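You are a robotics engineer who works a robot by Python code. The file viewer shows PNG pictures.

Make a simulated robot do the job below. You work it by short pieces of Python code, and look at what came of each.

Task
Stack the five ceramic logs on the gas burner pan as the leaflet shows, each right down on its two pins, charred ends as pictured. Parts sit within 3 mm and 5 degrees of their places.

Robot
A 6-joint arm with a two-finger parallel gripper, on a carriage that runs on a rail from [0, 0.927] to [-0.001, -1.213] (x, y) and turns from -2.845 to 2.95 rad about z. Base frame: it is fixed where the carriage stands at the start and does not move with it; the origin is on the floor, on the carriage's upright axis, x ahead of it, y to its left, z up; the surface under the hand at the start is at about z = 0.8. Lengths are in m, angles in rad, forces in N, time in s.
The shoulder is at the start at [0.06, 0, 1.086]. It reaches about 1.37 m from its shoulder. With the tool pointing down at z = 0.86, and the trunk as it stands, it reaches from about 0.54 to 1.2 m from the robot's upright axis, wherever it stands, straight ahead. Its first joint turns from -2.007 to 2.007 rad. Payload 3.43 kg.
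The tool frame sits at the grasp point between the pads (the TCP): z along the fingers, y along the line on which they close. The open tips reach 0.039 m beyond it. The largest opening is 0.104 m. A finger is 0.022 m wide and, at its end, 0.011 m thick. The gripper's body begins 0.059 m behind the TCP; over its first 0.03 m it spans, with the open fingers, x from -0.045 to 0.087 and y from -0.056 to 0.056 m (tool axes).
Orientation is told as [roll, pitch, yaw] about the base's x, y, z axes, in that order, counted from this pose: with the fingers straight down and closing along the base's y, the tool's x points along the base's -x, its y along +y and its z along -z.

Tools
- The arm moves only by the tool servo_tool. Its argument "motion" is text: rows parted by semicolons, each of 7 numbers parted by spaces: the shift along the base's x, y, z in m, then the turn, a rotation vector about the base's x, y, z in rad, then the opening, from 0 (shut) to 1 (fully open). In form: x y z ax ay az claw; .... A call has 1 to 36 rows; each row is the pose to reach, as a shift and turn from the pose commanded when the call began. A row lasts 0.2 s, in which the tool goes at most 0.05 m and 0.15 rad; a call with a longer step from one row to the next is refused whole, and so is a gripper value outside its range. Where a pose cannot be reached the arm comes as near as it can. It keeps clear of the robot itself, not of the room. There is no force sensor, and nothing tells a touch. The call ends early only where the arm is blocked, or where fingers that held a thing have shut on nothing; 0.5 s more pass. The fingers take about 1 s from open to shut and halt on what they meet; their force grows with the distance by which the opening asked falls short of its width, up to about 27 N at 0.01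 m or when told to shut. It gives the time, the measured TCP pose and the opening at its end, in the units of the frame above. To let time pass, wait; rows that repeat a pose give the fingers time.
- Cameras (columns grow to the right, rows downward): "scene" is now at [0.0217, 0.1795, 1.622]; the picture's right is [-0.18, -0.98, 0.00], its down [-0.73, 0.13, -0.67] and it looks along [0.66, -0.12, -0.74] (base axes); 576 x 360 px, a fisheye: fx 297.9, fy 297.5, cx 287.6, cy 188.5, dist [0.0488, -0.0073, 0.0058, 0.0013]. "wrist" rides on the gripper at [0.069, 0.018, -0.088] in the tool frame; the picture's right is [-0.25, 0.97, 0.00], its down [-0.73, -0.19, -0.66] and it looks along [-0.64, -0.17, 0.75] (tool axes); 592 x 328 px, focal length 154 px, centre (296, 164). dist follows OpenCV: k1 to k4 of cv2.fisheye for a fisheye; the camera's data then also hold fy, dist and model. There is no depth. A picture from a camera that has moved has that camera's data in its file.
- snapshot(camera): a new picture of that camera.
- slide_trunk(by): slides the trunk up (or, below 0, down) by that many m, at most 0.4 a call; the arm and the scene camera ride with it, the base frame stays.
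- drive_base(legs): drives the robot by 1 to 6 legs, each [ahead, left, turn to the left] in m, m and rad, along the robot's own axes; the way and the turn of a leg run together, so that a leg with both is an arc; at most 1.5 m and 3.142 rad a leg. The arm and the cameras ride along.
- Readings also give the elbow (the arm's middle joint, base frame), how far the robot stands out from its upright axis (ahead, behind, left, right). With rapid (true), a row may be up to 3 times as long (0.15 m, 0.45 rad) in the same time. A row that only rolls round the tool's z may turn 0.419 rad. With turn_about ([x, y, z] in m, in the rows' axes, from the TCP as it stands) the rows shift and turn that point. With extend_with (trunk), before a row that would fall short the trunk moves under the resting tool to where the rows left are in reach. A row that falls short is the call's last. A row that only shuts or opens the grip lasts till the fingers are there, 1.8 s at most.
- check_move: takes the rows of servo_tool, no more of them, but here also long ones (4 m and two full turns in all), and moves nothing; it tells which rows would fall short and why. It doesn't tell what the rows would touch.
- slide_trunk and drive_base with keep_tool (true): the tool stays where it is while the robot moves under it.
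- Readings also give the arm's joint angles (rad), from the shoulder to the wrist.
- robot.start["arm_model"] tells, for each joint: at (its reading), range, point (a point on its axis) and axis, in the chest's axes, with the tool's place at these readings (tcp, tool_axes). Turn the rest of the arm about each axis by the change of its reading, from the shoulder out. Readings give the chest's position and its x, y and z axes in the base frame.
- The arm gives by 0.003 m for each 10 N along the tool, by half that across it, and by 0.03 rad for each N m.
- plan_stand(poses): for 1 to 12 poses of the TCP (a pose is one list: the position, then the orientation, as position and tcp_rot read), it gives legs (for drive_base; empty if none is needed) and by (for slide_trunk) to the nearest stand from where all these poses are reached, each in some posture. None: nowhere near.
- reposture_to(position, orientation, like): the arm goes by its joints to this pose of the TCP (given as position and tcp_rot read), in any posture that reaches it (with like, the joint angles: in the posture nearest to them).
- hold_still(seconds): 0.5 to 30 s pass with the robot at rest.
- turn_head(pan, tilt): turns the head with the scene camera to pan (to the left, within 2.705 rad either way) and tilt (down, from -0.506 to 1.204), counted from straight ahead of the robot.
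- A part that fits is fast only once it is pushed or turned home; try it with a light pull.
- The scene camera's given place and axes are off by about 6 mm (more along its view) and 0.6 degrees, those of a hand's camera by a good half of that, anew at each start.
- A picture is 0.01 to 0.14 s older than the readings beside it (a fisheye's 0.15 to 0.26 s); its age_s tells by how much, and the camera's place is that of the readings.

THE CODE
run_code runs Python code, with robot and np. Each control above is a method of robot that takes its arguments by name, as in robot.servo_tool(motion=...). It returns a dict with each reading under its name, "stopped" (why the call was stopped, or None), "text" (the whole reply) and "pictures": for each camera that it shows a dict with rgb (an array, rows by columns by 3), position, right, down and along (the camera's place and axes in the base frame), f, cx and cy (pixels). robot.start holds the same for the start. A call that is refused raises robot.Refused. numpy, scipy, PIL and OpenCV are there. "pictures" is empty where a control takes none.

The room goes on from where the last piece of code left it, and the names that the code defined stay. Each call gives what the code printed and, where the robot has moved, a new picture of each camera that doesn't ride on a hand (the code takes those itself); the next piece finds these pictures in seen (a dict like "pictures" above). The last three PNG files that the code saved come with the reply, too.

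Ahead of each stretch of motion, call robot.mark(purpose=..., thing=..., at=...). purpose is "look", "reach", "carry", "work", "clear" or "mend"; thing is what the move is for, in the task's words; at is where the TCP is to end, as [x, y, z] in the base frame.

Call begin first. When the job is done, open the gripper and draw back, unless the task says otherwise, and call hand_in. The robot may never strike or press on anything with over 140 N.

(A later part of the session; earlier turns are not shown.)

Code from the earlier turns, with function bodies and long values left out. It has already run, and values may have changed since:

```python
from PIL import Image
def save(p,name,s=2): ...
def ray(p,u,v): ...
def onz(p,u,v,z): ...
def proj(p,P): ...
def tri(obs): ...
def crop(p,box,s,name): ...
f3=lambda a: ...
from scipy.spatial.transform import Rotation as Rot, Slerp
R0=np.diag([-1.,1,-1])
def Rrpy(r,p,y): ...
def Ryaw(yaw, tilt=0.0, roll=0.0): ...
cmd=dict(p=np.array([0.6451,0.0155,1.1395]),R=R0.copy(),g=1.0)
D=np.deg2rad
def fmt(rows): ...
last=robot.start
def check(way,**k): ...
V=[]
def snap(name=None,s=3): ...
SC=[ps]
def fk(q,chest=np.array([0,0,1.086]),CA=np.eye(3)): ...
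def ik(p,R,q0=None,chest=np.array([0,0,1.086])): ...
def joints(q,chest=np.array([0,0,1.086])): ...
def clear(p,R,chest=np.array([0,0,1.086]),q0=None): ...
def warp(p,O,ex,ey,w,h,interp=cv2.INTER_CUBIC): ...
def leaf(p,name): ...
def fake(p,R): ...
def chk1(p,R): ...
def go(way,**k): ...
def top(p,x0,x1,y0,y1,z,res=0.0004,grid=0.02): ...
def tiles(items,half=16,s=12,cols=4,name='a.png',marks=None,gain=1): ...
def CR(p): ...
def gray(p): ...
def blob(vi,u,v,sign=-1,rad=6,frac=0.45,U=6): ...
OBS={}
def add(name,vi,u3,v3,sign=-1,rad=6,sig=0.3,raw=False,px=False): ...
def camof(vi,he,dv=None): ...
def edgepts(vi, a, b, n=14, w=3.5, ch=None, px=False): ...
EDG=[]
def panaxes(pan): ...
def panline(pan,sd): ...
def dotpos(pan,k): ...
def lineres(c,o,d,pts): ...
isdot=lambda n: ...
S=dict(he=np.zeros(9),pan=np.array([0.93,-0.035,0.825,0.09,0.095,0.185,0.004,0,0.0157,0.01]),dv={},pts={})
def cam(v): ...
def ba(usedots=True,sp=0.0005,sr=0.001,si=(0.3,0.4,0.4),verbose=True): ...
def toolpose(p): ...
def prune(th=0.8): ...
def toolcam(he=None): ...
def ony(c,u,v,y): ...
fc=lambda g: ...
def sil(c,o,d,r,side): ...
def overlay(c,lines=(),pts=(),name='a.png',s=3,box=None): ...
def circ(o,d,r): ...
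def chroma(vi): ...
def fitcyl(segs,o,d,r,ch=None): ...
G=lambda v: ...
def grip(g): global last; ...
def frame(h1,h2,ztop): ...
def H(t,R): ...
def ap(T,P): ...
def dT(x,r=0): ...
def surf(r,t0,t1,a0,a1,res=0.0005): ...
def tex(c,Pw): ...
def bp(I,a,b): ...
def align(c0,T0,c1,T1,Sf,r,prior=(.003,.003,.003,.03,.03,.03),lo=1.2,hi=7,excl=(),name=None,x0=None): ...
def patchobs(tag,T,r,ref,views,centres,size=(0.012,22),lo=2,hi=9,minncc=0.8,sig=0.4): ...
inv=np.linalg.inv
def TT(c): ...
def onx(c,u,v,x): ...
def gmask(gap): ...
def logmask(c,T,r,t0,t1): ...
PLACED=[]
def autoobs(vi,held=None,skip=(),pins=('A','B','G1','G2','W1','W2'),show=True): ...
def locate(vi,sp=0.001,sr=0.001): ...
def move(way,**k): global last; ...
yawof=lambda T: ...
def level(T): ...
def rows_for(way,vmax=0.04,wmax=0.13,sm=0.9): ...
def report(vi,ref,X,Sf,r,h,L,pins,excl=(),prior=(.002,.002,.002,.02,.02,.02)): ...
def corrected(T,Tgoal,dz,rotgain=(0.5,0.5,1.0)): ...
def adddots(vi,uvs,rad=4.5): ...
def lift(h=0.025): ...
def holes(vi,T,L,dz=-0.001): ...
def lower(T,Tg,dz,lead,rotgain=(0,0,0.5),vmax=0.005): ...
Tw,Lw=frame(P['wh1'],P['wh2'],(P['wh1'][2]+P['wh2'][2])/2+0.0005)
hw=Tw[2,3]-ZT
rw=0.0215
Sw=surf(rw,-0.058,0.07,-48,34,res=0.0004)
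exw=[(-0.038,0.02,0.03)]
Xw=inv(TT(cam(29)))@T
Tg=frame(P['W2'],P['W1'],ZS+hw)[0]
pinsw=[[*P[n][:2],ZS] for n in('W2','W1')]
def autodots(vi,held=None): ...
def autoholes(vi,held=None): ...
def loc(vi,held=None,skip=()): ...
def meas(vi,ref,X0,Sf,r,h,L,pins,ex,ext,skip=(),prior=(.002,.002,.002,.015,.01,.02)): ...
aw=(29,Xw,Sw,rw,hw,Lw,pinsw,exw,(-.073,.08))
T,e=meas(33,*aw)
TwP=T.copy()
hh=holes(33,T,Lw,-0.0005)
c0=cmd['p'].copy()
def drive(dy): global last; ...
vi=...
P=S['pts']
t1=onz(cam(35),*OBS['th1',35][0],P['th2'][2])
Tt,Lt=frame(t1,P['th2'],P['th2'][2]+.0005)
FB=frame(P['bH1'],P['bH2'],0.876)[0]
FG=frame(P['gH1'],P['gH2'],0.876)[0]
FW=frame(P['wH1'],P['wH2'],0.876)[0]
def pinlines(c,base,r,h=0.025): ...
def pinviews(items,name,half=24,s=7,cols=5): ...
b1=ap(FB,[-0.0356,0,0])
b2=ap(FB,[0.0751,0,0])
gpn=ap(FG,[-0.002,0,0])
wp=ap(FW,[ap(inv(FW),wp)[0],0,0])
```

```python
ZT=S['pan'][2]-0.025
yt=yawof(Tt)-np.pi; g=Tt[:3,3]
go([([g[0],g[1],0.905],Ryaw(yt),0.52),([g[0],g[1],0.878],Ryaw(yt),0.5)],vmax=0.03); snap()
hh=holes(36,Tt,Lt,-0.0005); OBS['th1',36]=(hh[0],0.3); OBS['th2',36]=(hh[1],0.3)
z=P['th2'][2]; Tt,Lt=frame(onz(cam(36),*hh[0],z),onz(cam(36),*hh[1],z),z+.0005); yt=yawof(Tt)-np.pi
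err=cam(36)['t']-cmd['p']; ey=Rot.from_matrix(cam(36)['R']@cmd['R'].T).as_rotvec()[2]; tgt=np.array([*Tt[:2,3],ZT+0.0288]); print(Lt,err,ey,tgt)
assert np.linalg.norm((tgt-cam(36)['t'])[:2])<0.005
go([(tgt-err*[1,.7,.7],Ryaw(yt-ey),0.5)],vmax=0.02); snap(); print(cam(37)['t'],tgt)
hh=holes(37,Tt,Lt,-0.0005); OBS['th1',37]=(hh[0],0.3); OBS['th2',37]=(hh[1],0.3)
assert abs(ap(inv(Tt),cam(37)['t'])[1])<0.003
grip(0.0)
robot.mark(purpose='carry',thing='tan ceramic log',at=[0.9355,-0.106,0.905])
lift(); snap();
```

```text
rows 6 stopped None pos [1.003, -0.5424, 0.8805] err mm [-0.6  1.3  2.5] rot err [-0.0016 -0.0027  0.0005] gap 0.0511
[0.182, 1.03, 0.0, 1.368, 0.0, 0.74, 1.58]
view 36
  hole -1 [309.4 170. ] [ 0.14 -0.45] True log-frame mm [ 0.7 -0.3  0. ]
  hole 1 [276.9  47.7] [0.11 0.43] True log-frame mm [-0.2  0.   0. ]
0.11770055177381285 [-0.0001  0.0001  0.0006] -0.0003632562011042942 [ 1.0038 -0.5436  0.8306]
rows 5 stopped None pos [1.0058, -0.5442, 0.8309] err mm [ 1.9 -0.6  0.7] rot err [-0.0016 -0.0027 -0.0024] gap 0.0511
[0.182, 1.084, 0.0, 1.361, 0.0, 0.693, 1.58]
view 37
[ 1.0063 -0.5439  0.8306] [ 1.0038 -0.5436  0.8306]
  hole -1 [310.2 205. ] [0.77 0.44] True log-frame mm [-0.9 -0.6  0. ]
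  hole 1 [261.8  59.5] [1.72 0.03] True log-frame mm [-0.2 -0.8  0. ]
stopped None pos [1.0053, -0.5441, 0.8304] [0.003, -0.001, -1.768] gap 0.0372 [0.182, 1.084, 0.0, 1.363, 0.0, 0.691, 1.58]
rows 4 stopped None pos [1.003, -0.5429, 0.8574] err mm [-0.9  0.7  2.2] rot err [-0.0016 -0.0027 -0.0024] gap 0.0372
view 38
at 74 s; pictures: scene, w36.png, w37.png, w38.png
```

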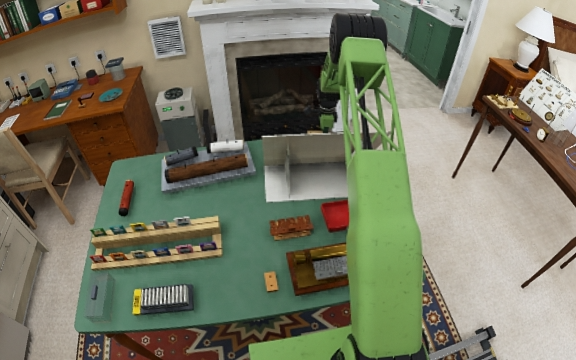

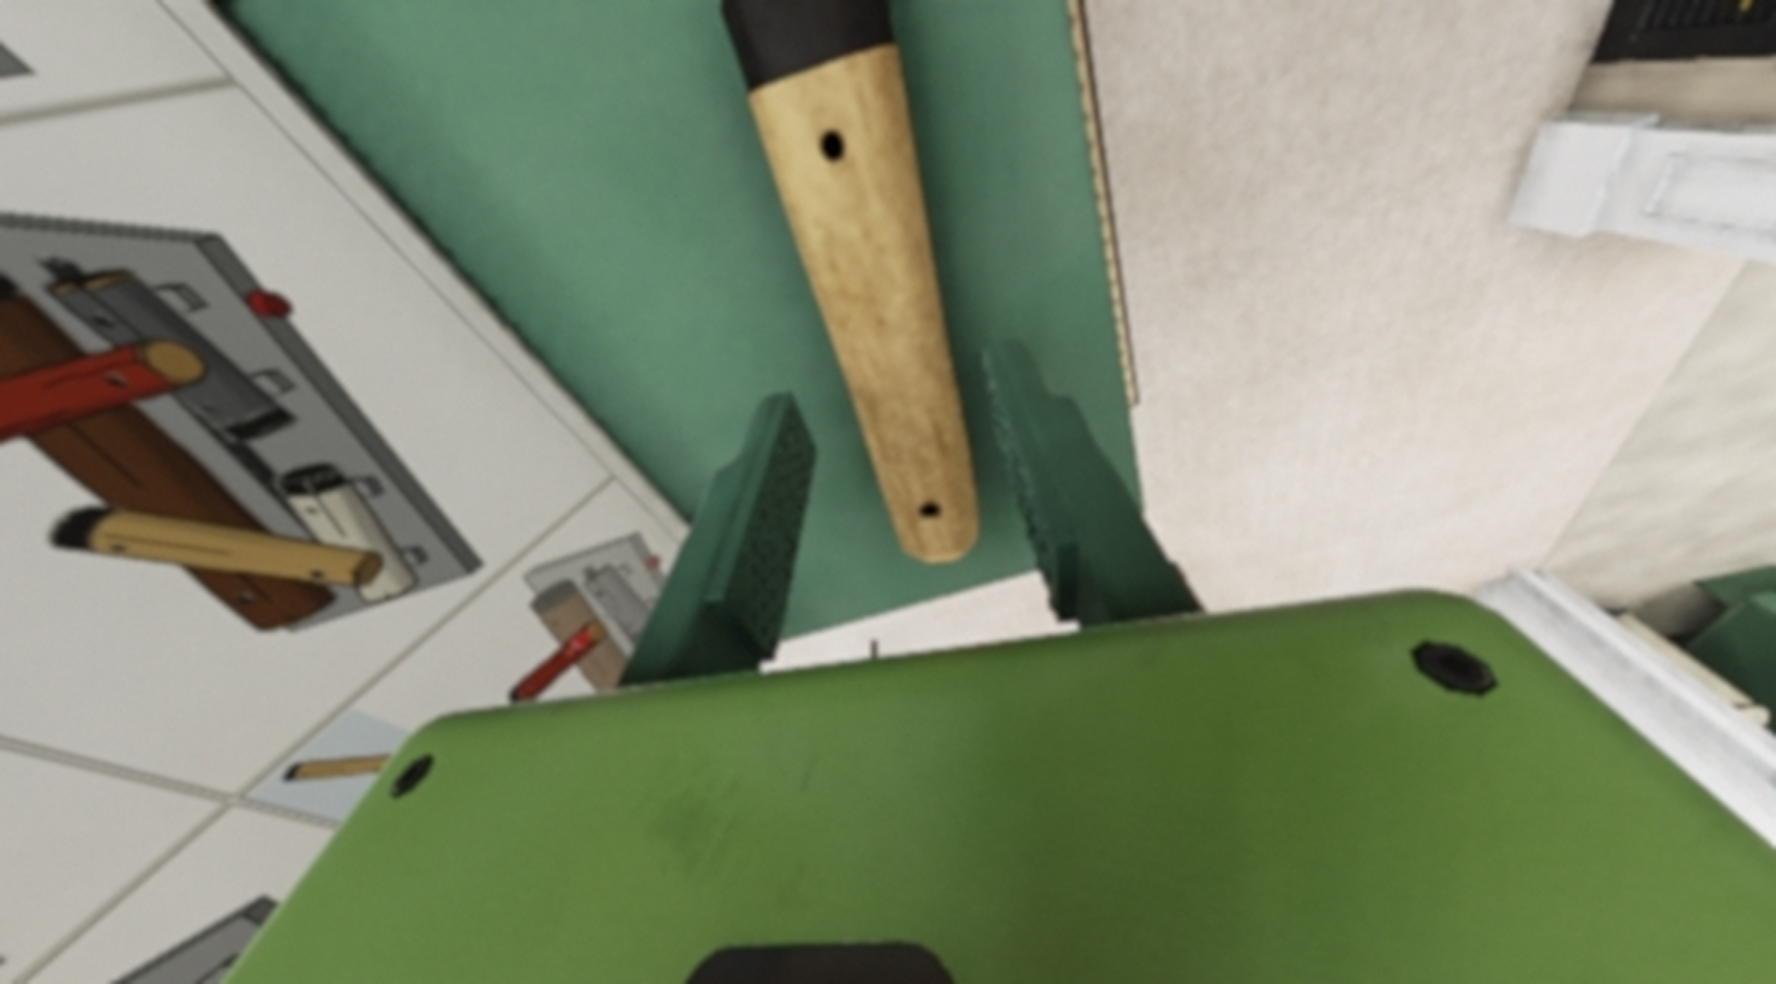

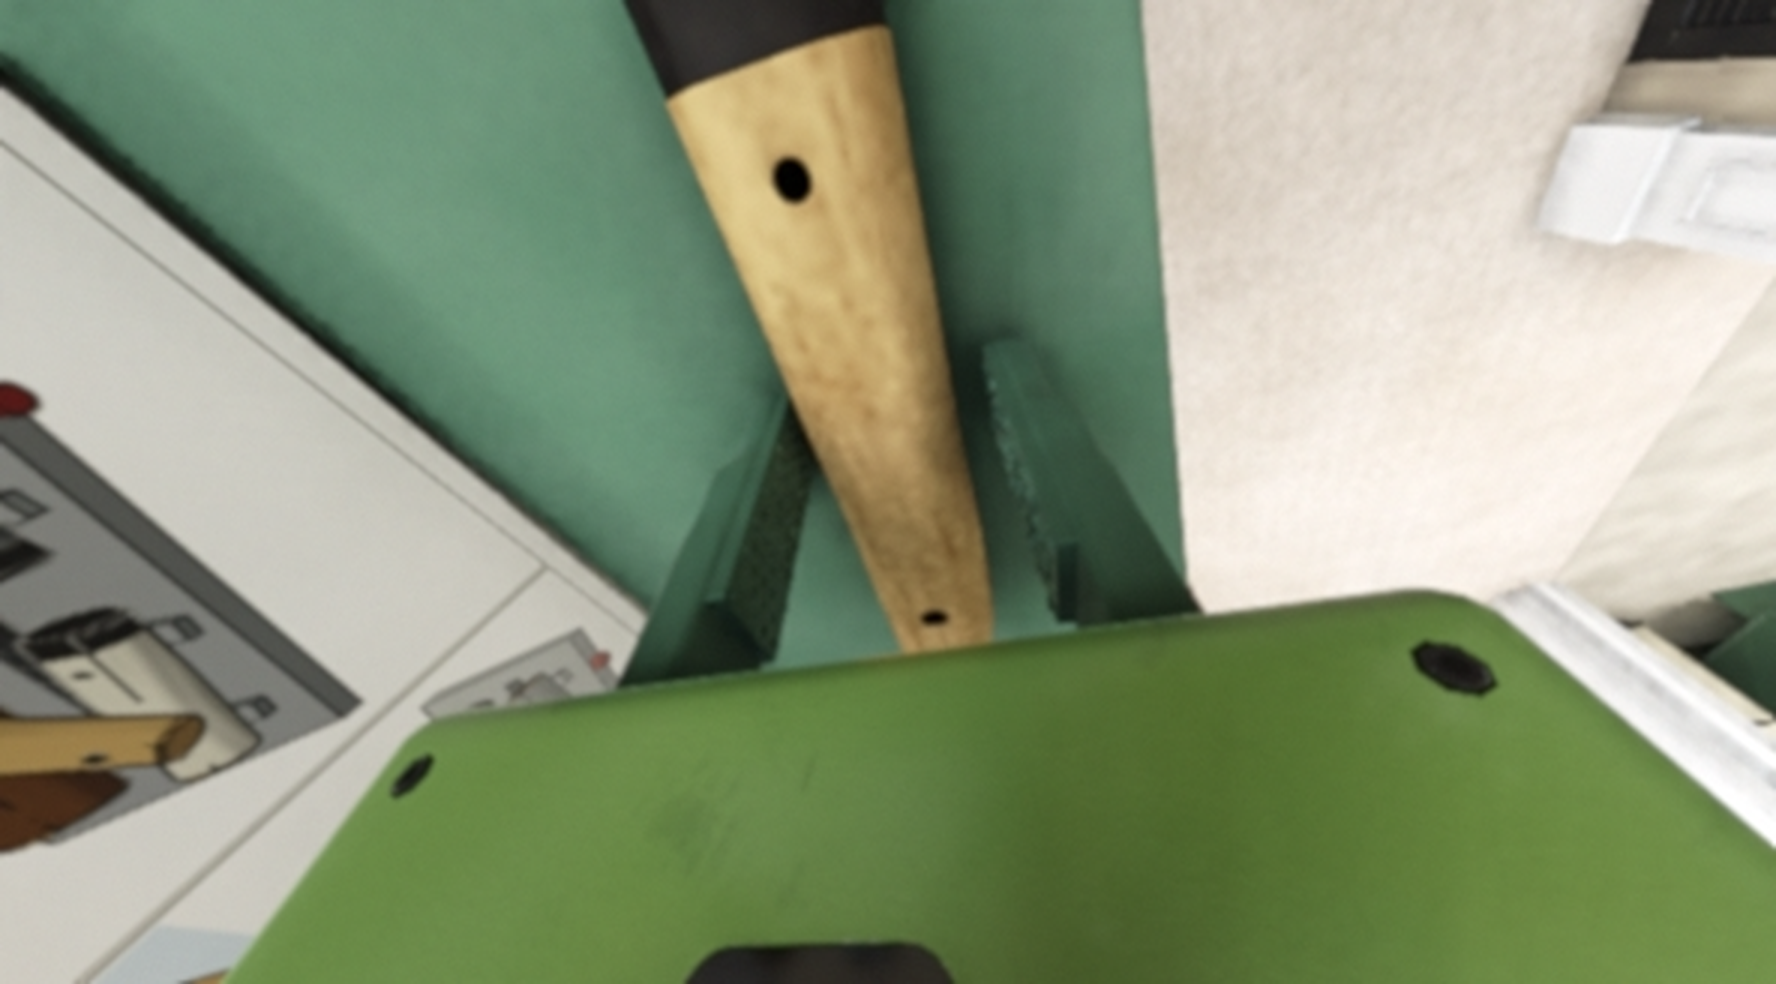

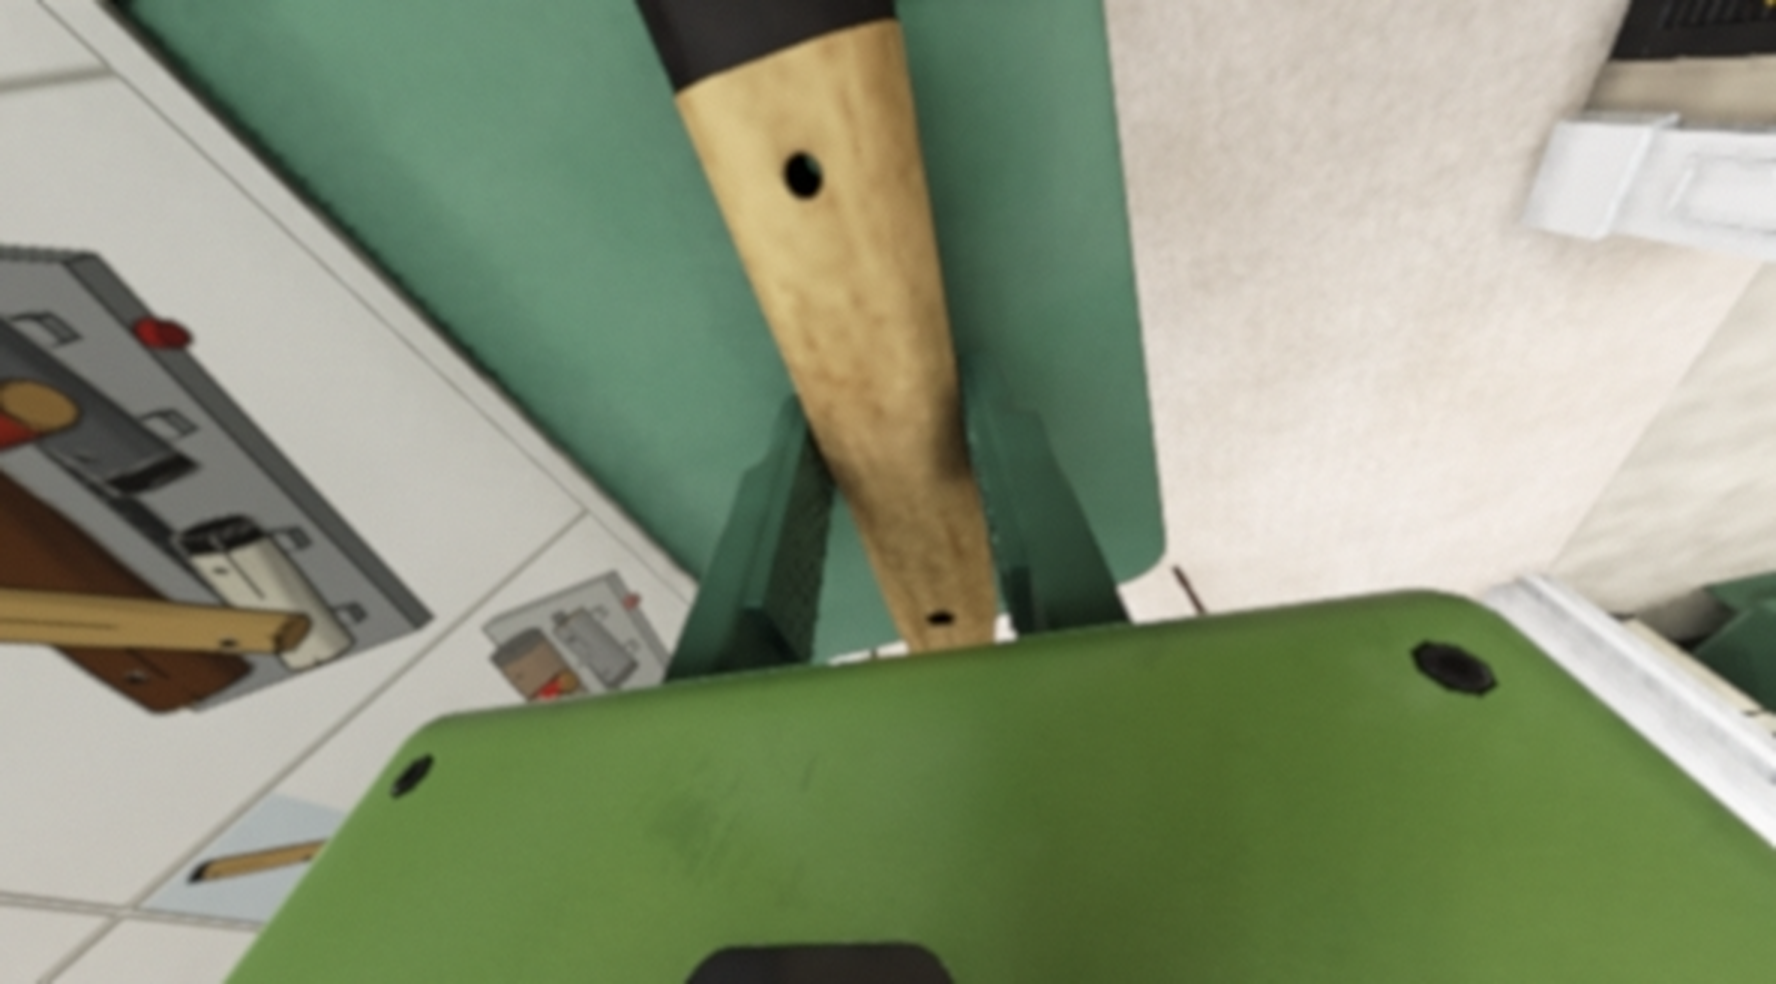

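```python
SC.append(seen['scene'])
ba(sp=0.0008,verbose=False); P=S['pts']; print(P['th1'],P['th2'],[np.round(S['dv'][v]*1000,1) for v in(35,36,37)])
Tt,Lt=frame(P['th1'],P['th2'],(P['th1'][2]+P['th2'][2])/2+.0005); ht=Tt[2,3]-ZT; rt=0.0185; print(Lt,ht)
Xt0=inv(TT(cam(37)))@Tt; St=surf(rt,-0.07,0.072,-48,34,res=0.0004); ext_=[(-0.016,0.016,0.03)]
T=align(cam(37),Tt,cam(38),TT(cam(38))@Xt0,St,rt,excl=ext_,prior=(.002,.002,.001,.02,.005,.01),x0=np.array([.0005,-.0015,0,0,0,0])); holes(38,T,Lt,-0.0005); Xt=inv(TT(cam(38)))@T
print('axis in tool',ap(Xt,[0,0,-.017]))
c0=cmd['p'].copy()
go([([c0[0],c0[1],0.91],cmd['R'],0),([0.995,c0[1]+0.005,0.96],Ryaw(D(-88)),0)],vmax=0.035)
drive(0.435); snap()
V[39]['loose']=3; loc(39,(TT(cam(39))@Xt,rt,-.09,.095))
```

```text
[ 0.9923 -0.602   0.8343] [ 1.0154 -0.4859  0.8343] [array([ 0.4, -0.1, -0.1,  0. , -0.1,  0.1]), array([ 0.2, -0.1,  0.4, -0.1, -0. , -0.1]), array([-0.4,  0.3, -0.2,  0. , -0. ,  0.1])]
0.11843085399750834 0.033003609463755024
align mm/mrad [ 0.08 -1.99  0.62 -4.08  0.39  1.88] sd [ 0.1  0.2  0.2 13.   3.7  0.9] ncc 0.61 -> 0.99
  hole -1 [313.2 205.6] [-0.01  0.06] True log-frame mm [-0.1  0.   0. ]
  hole 1 [267.   58.3] [ 0.06 -0.05] True log-frame mm [ 0. -0. -0.]
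axis in tool [-0.0006  0.      0.012 ]
rows 6 stopped None pos [0.9951, -0.5374, 0.9635] err mm [0.1 1.2 3.5] rot err [ 0.0011 -0.002  -0.0001] gap 0.0372
[0.178, 0.934, 0.0, 1.389, 0.0, 0.817, 1.353]
time_s: 78.9
position: [0.9927, -0.1126, 0.9634]
tcp_rot: [0.001, 0.002, -1.544]
finger_gap: 0.0372
joint angles: [0.178, 0.935, 0.0, 1.388, 0.0, 0.817, 1.353]
elbow: [0.6349, -0.0412, 1.4594]
trunk travel left (down, up): [-0.701, 0.289]
robot x, y, heading: [0.0012, 0.0733, -0.014]
stands out: [1.061, 0.247, 1.089, 1.514]
chest position: [0.0004, 0.0698, 1.0864]
chest axes: [[0.9999, -0.0144, -0.0001], [0.0144, 0.9999, 0.0], [0.0001, 0.0, 1.0]]
head pan, tilt: [-0.183, 0.831]
[-0.0022  0.4235 -0.0008] [-0.0005 -0.0005 -0.0098] [ 0.0019  0.4359 -0.005 ]
view 39
[] [('f', 10)]
locate 39 [ 0.7  0.1  0.1  0.1 -0.1 -0.6] sd [0.6 3.  3.  3.  3.  2.7] rms/sig 0.20 max 0.40
at 79 s; pictures: scene, w39.png
```

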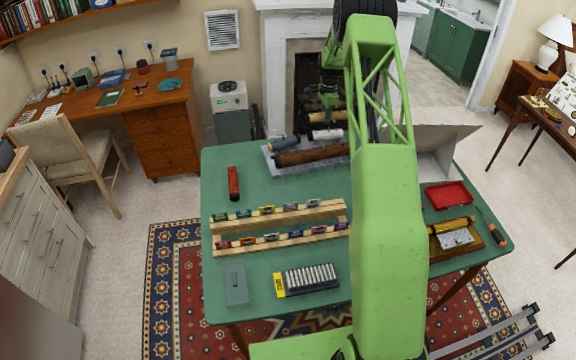

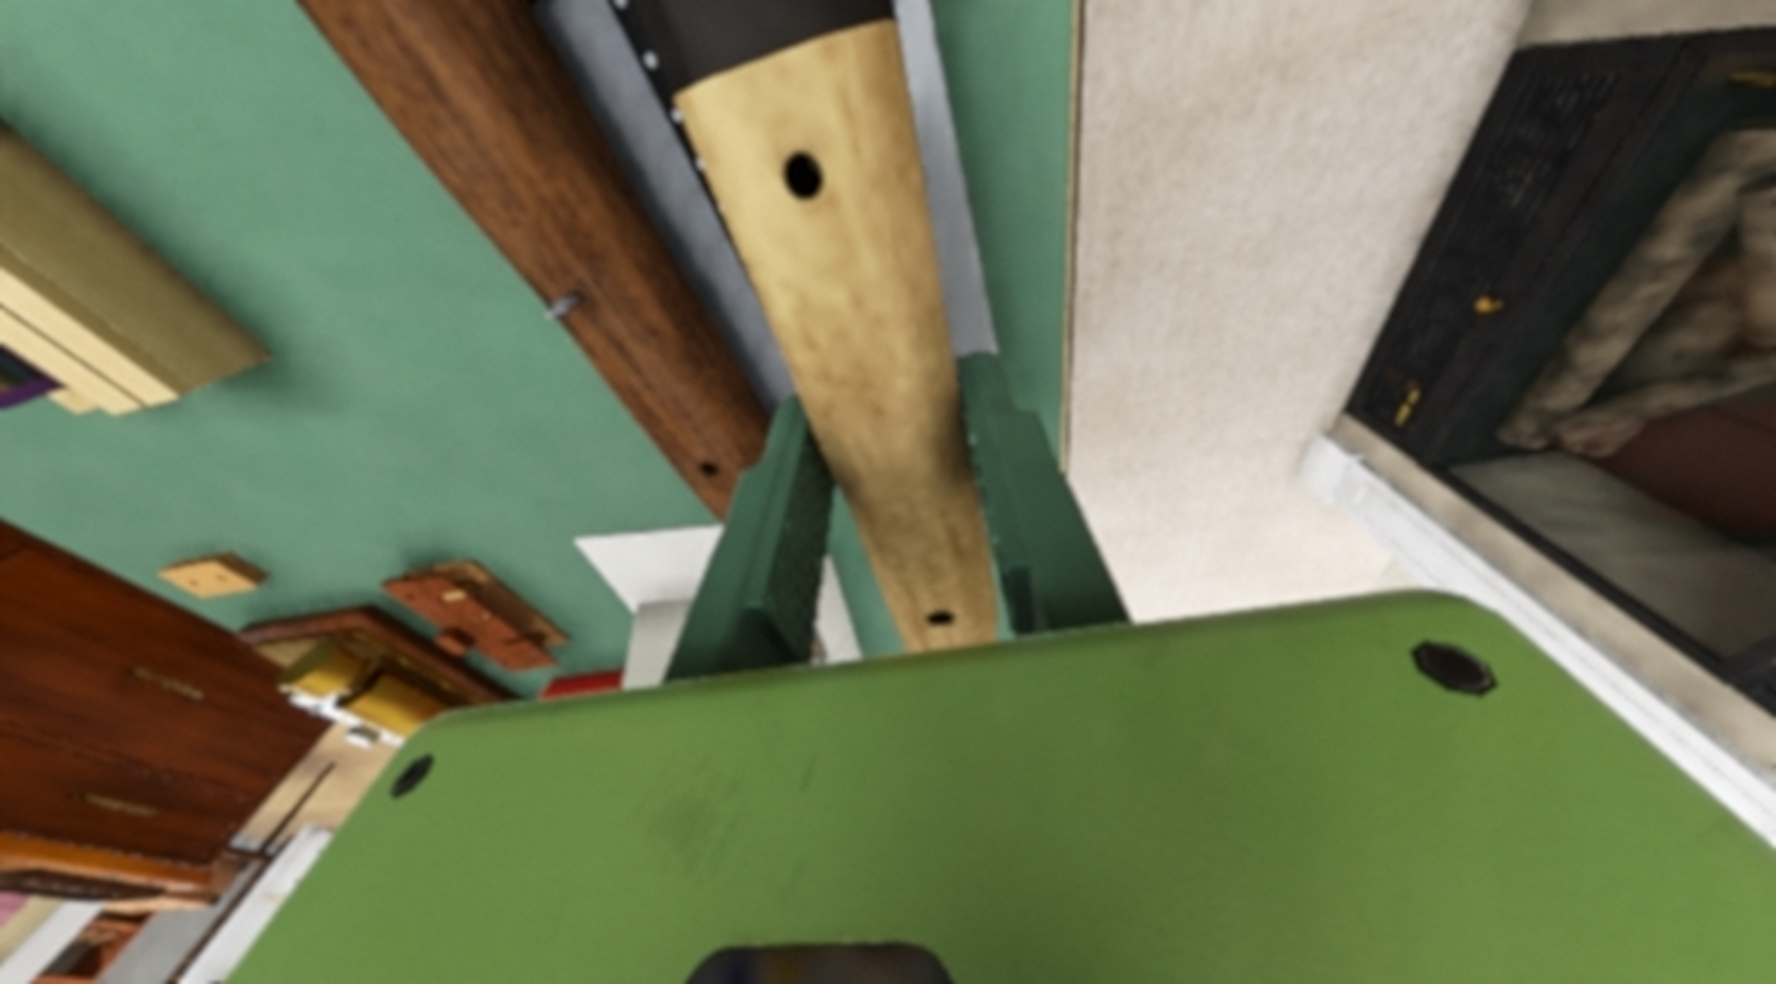

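```python
SC.append(seen['scene'])
def upper():
    global FB,FG,FW,b1,b2,gpn,wp,ZU
    P=S['pts']; ZU=np.mean([P[n][2] for n in('bH1','bH2','gH1','gH2')])+0.0005
    FB=frame(P['bH1'],P['bH2'],ZU)[0]; FG=frame(P['gH1'],P['gH2'],ZU)[0]; FW=frame(P['wH1'],P['wH2'],ZU)[0]
    b1=ap(FB,[-0.0358,0,0]); b2=ap(FB,[0.0751,0,0]); gpn=ap(FG,[-0.002,0,0]); wp=ap(FW,[-0.009,0,0])
upper(); HH=ht
Tg=frame(wp,b1,ZU+ht)[0]; pinst=[wp,b1]
G_=Tg@inv(Xt); gp=G_[:3,3]; Rg=G_[:3,:3]; print(gp,Rot.from_matrix(Rg@R0).as_euler('xyz'))
r=go([([gp[0],gp[1],0.952],Rg,0),([gp[0],gp[1],gp[2]+0.032],Rg,0)],vmax=0.025,wmax=0.14); snap(); V[40]['loose']=2
at_=(38,Xt,St,rt,ht,Lt,pinst,ext_,(-.09,.095))
T,e=meas(40,*at_)
```

```text
[ 0.935  -0.1054  0.9043] [-0.0007  0.0005 -0.48  ]
rows 11 stopped None pos [0.9359, -0.1038, 0.9403] err mm [0.9 1.6 4. ] rot err [ 0.0021 -0.0017 -0.003 ] gap 0.0372
[0.18, 0.892, 0.0, 1.566, 0.003, 0.684, 0.286]
view 40
['bH1', 'gH2', 'd7', 'd8', 'd9', 'd10', 'd11', 'd12'] [('n', 10), ('f', 4)]
locate 40 [-1.5 -0.9 -0.8  0.3  0.6  0.3] sd [0.2 0.2 0.3 1.9 1.8 1.1] rms/sig 0.49 max 1.81
align mm/mrad [ 0.09  0.02  0.03  1.37 -2.78 -2.06] sd [ 0.1  0.2  0.3 11.3  4.8  1.1] ncc 0.99 -> 0.99
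tool [ 0.9355 -0.1029  0.9407] -cmd [0.4 2.5 4.4] hole-pin mm [[-0.3, 2.5, 36.3], [0.9, 2.7, 36.6]] roll,pitch mrad [-0.2 -3. ]
at 82 s; pictures: scene, w40.png
```

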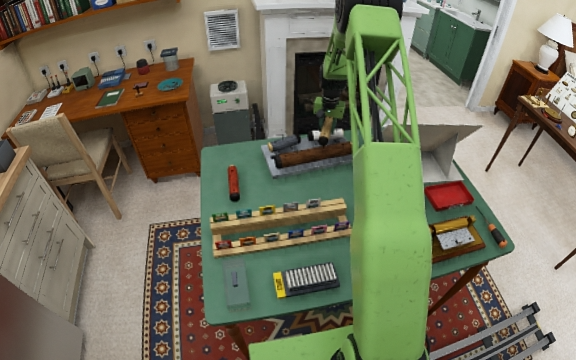

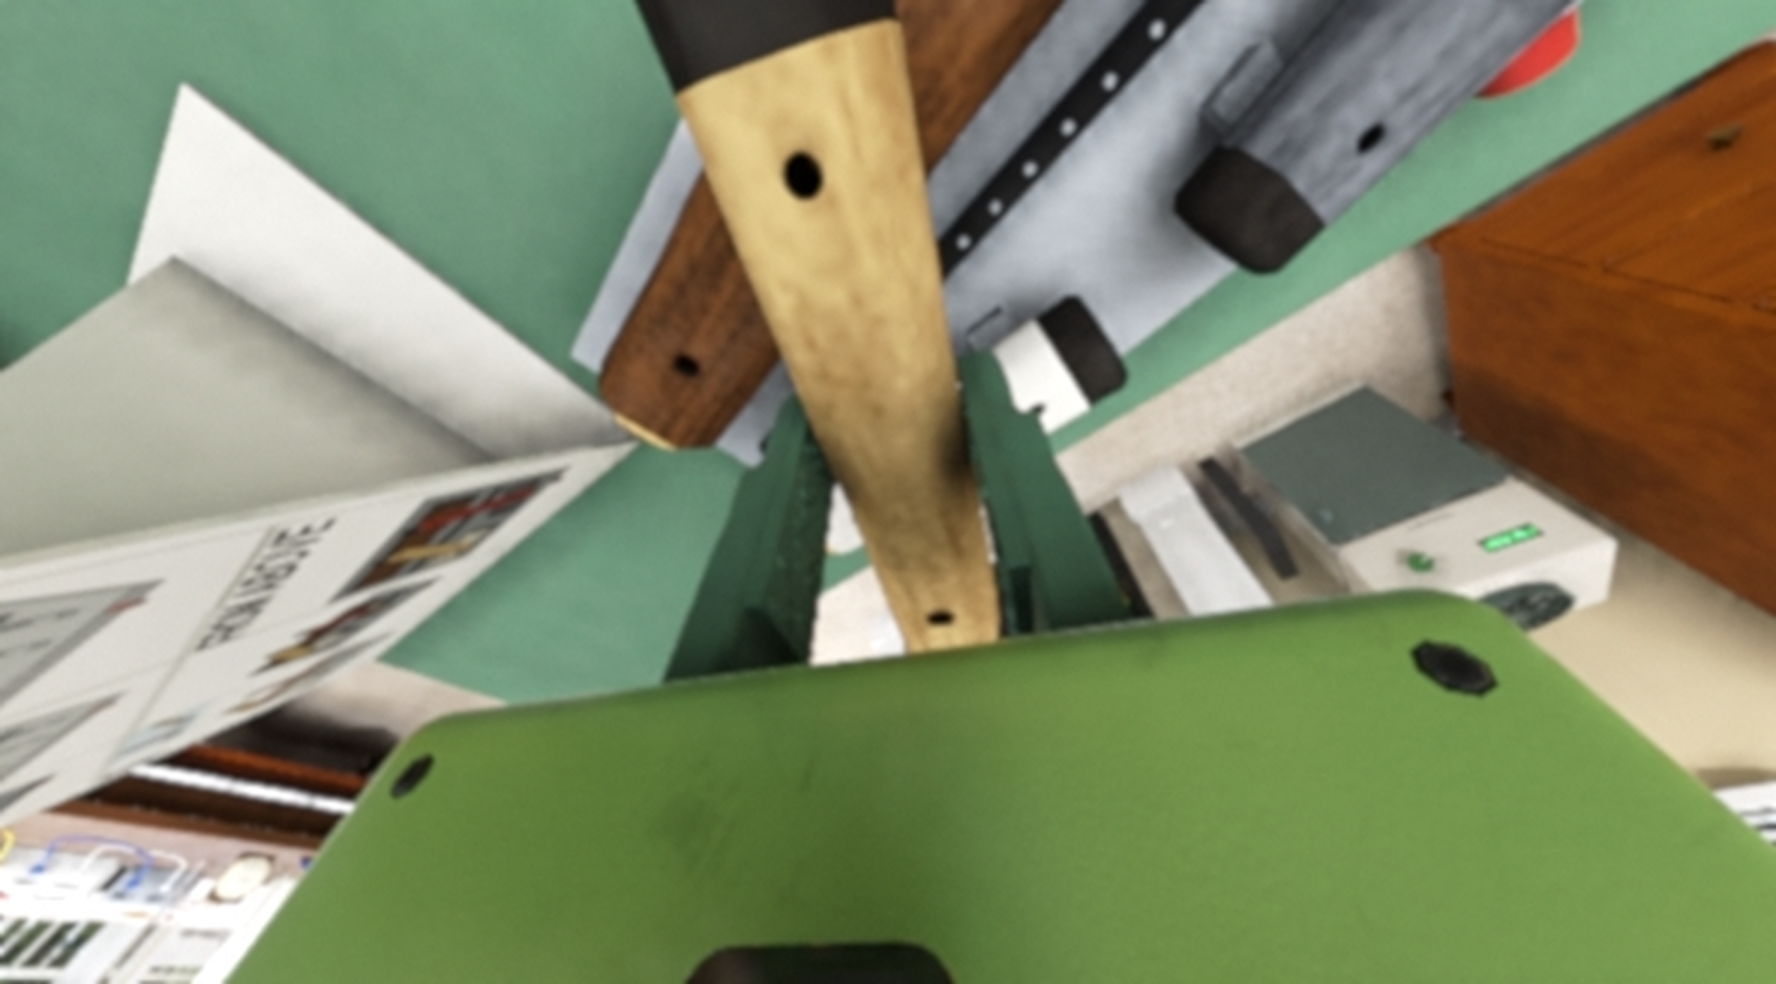

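```python
SC.append(seen['scene'])
vi=lower(T,Tg,0.024,0.006,(0,0,0.5)); V[vi]['loose']=2; T,e=meas(vi,*at_)
if np.abs(e.mean(0)[:2]).max()<0.0015:
    vi=lower(T,Tg,0.013,0.003,(0,0,0.5),vmax=0.004); V[vi]['loose']=2; T,e=meas(vi,*at_)
    if e[:,2].max()<0.0147 and np.abs(e[:,:2]).max()<0.002:
        vi=lower(T,Tg,-0.0008,0.005,(0,0,0)); V[vi]['loose']=2; T,e=meas(vi,*at_)
```

```text
step [ -0.3  -2.6 -12.5]
rows 5 stopped None pos [0.9348, -0.1045, 0.9275] err mm [0.1 3.5 3.7] rot err [0.0022 0.0005 0.002 ] gap 0.0372
[0.182, 0.906, 0.0, 1.571, 0.003, 0.667, 0.276]
view 41
['bH1', 'gH2', 'd7', 'd8', 'd9', 'd10', 'd11', 'd12'] [('n', 10), ('f', 4)]
locate 41 [-0.9  0.2  0.4  0.4  0.8 -0.2] sd [0.2 0.2 0.3 1.8 1.8 1.1] rms/sig 0.47 max 1.99
align mm/mrad [ 0.09 -0.01  0.04  0.55 -2.92 -2.  ] sd [ 0.1  0.2  0.3 11.3  4.8  1.1] ncc 0.99 -> 0.99
tool [ 0.9345 -0.1047  0.9275] -cmd [-0.2  3.3  3.7] hole-pin mm [[-1.0, 1.2, 23.0], [-0.3, 0.5, 23.6]] roll,pitch mrad [-1.8 -4.7]
step [  0.7  -0.9 -10.3]
rows 5 stopped None pos [0.9357, -0.106, 0.9177] err mm [0.3 2.9 4.1] rot err [0.0022 0.0005 0.0032] gap 0.0372
[0.183, 0.918, 0.0, 1.569, 0.003, 0.656, 0.274]
view 42
['bH1', 'gH2', 'd8', 'd9', 'd10', 'd11', 'd12'] [('n', 10), ('f', 4)]
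locate 42 [ 0.2  0.4 -0.7  0.2  0.2 -1.2] sd [0.2 0.2 0.2 1.8 1.7 1.1] rms/sig 0.45 max 1.46
align mm/mrad [ 0.11 -0.03  0.06 -0.37 -3.48 -2.16] sd [ 0.1  0.2  0.3 11.2  4.8  1.1] ncc 0.98 -> 0.99
tool [ 0.9356 -0.1055  0.9168] -cmd [0.2 3.4 3.2] hole-pin mm [[0.0, 0.4, 12.2], [0.8, -0.1, 12.9]] roll,pitch mrad [-1.8 -5.7]
step [ -0.4  -0.2 -13.4]
rows 5 stopped None pos [0.9358, -0.1056, 0.9038] err mm [0.8 3.5 3.6] rot err [ 0.0039 -0.0026  0.0022] gap 0.0372
[0.183, 0.932, 0.0, 1.571, 0.005, 0.637, 0.276]
view 43
['bH1', 'gH2', 'd8', 'd9', 'd10', 'd11', 'd12'] [('n', 10), ('f', 4)]
locate 43 [-0.   0.5  0.1  0.3  0.6 -1.2] sd [0.2 0.2 0.2 1.8 1.7 1. ] rms/sig 0.52 max 1.41
align mm/mrad [ 0.08  0.    0.04  0.77 -2.9  -2.04] sd [ 0.1  0.2  0.3 11.2  4.7  1.1] ncc 0.99 -> 0.99
tool [ 0.9353 -0.1061  0.9033] -cmd [0.3 3.  3.1] hole-pin mm [[-0.3, -0.4, -1.2], [0.6, -0.6, -0.7]] roll,pitch mrad [-2.3 -4.1]
at 85 s; pictures: scene, w41.png, w42.png, w43.png
```

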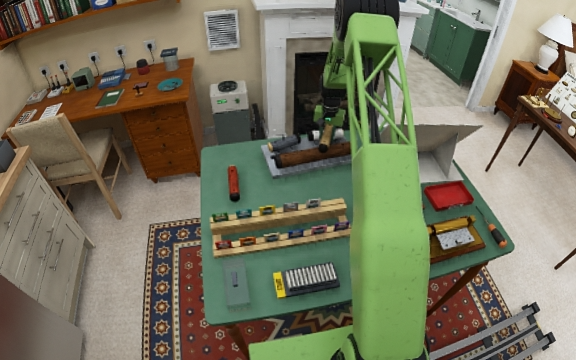

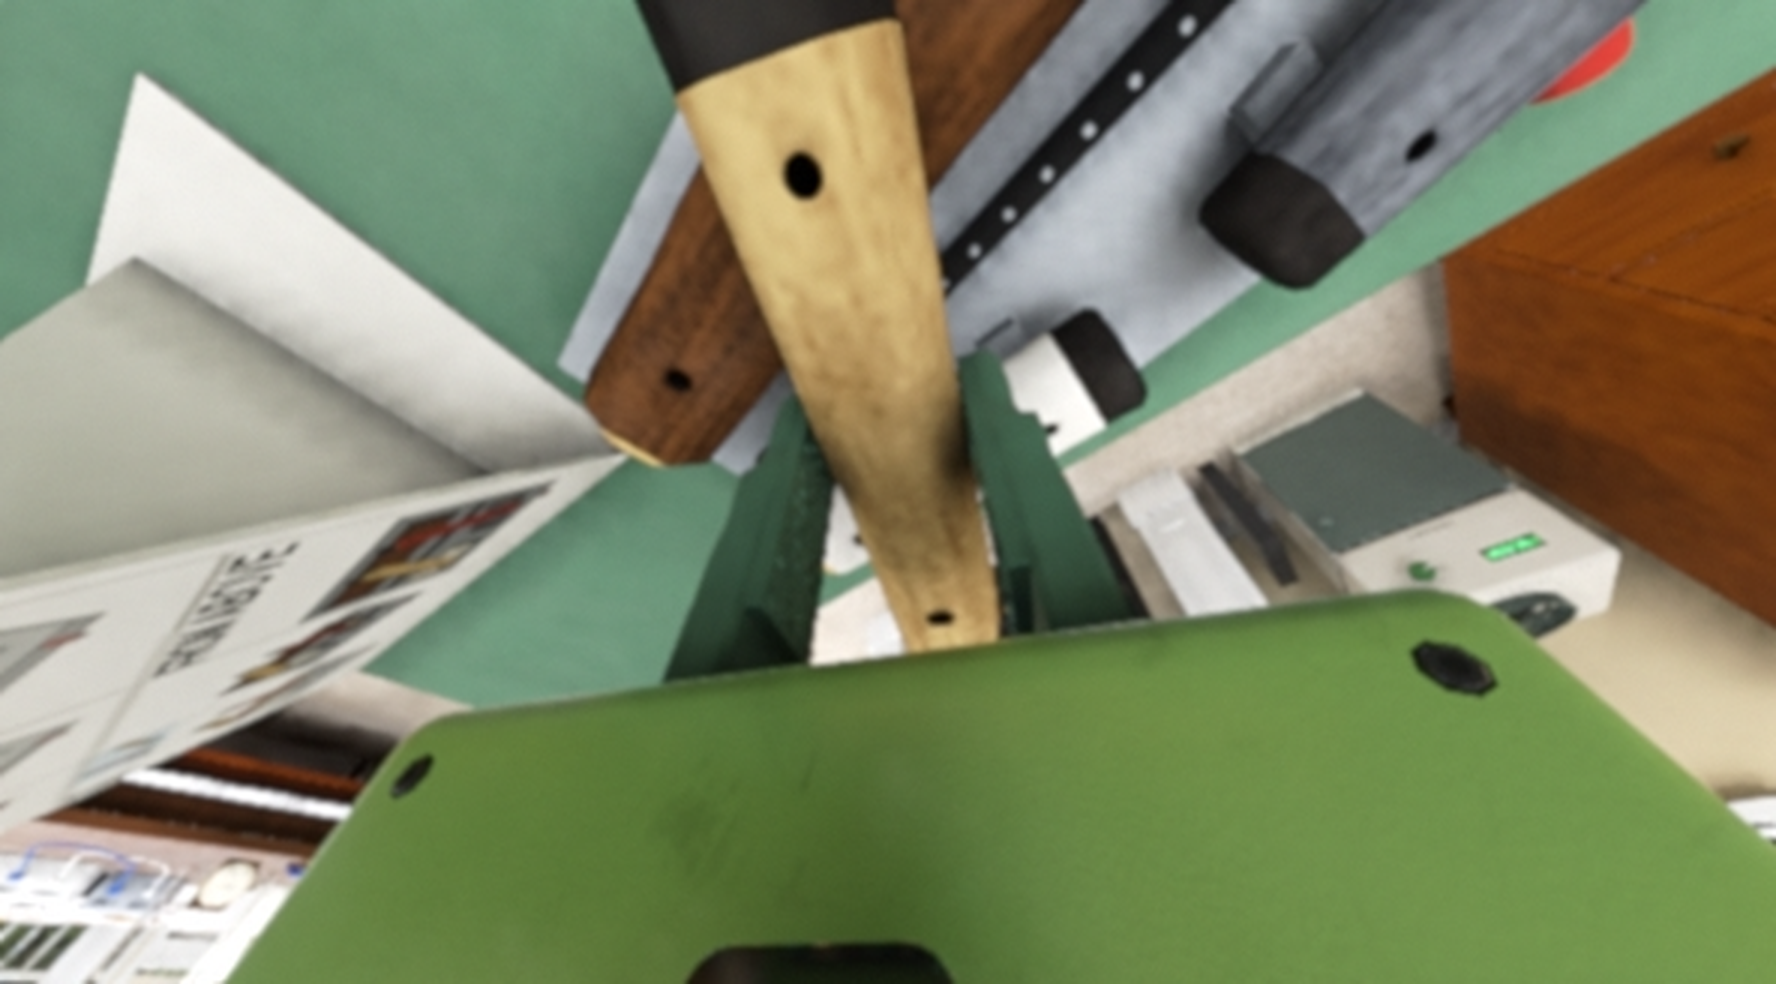

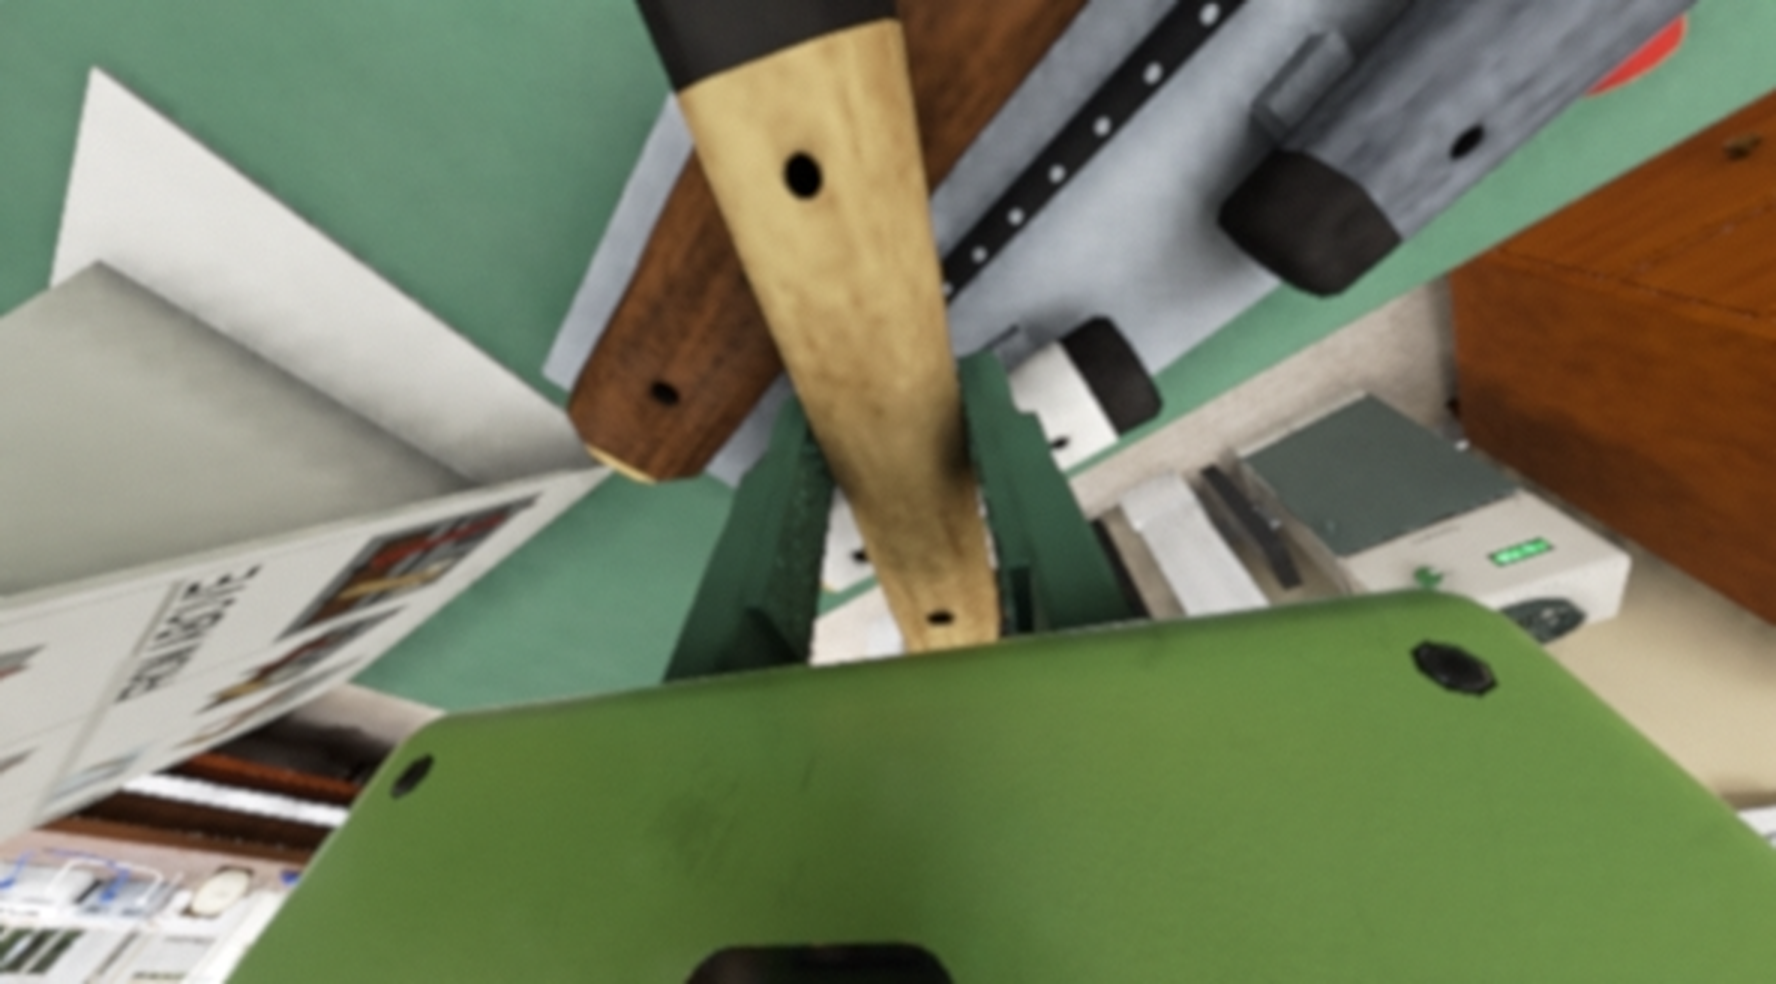

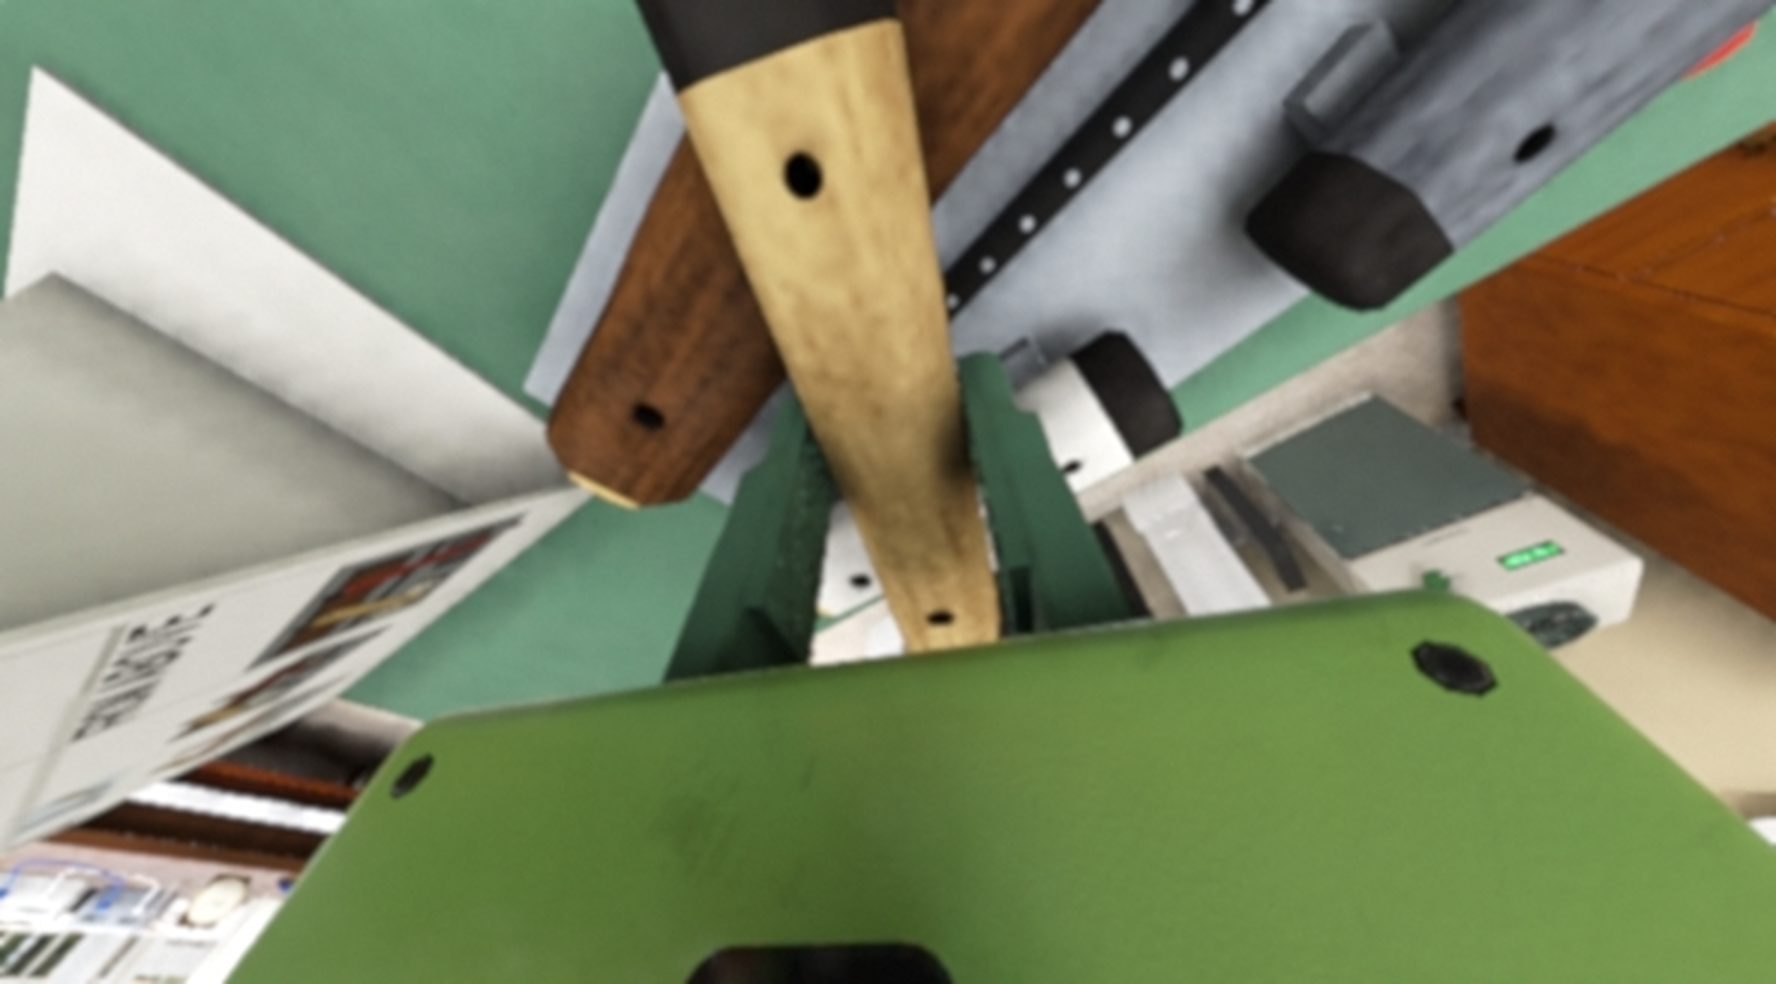

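```python
SC.append(seen['scene'])
robot.mark(purpose='clear',thing='tan ceramic log',at=[0.935,-0.106,0.96])
grip(0.47); snap(); V[44]['loose']=2
T,e=meas(44,*at_); TtP=T.copy(); hh=holes(44,T,Lt,-0.0005); OBS['tH1',44]=(hh[0],0.3); OBS['tH2',44]=(hh[1],0.3); PLACED.append((TtP,rt,-.09,.095))
assert np.abs(e).max()<0.003
cmd['p']=cmd['p']+[0,0.002,0.003]
r1=onz(cam(1),*OBS['rh1',1][0],0.8343); r2=onz(cam(0),*OBS['rh2',0][0],0.8343); Tr,Lr=frame(r1,r2,0.8348); yr=yawof(Tr)%(2*np.pi)-np.pi; g=Tr[:3,3]; print(r1,r2,Lr,np.degrees(yr))
c0=cmd['p'].copy()
go([(c0+[0,0,0.045],cmd['R'],0.47),([0.925,-0.03,0.975],Ryaw(D(-22)),0.5)],vmax=0.035); snap()
robot.mark(purpose='reach',thing='red ceramic log',at=[g[0],g[1],0.831])
go([([0.85,0.2,0.96],Ryaw(D(-5)),0.5),([g[0],g[1],0.92],Ryaw(yr),0.5),([g[0],g[1],0.878],Ryaw(yr),0.5)]); snap();
```

```text
stopped None pos [0.9349, -0.1055, 0.9024] [0.004, 0.0, -0.475] gap 0.0492 [0.183, 0.934, 0.0, 1.573, 0.005, 0.635, 0.274]
view 44
['bH1', 'gH2', 'd8', 'd9', 'd10', 'd11', 'd12'] [('n', 10), ('f', 4)]
locate 44 [-1.2  0.8 -0.5  0.2  0.6 -2.1] sd [0.2 0.2 0.2 1.8 1.7 1.1] rms/sig 0.55 max 1.45
align mm/mrad [ 0.03  0.13  1.09  2.38 -3.13 -1.59] sd [ 0.1  0.2  0.3 11.3  4.7  1.1] ncc 0.92 -> 0.99
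tool [ 0.9351 -0.106   0.9021] -cmd [0.1 3.1 2. ] hole-pin mm [[-0.4, -0.3, -1.3], [0.4, -0.8, -0.8]] roll,pitch mrad [-1.1 -4.4]
  hole -1 [313.1 206.5] [-0.02  0.02] True log-frame mm [-0.  0.  0.]
  hole 1 [266.6  58.7] [ 0.06 -0.08] True log-frame mm [ 0. -0. -0.]
[0.866  0.2868 0.8343] [0.7661 0.2864 0.8343] 0.09994606183628608 0.24742504126859366
rows 6 stopped None pos [0.9258, -0.0292, 0.9733] err mm [ 0.8  0.8 -1.7] rot err [-0.0002 -0.0032  0.002 ] gap 0.0521
[0.099, 0.838, 0.0, 1.616, 0.0, 0.686, 0.267]
view 45
rows 12 stopped None pos [0.8151, 0.2874, 0.8771] err mm [-0.9  0.8 -0.9] rot err [0.001  0.     0.0027] gap 0.0521
[-0.297, 0.873, 0.0, 1.854, -0.002, 0.415, 0.276]
view 46
at 90 s; pictures: scene, w44.png, w45.png, w46.png
```

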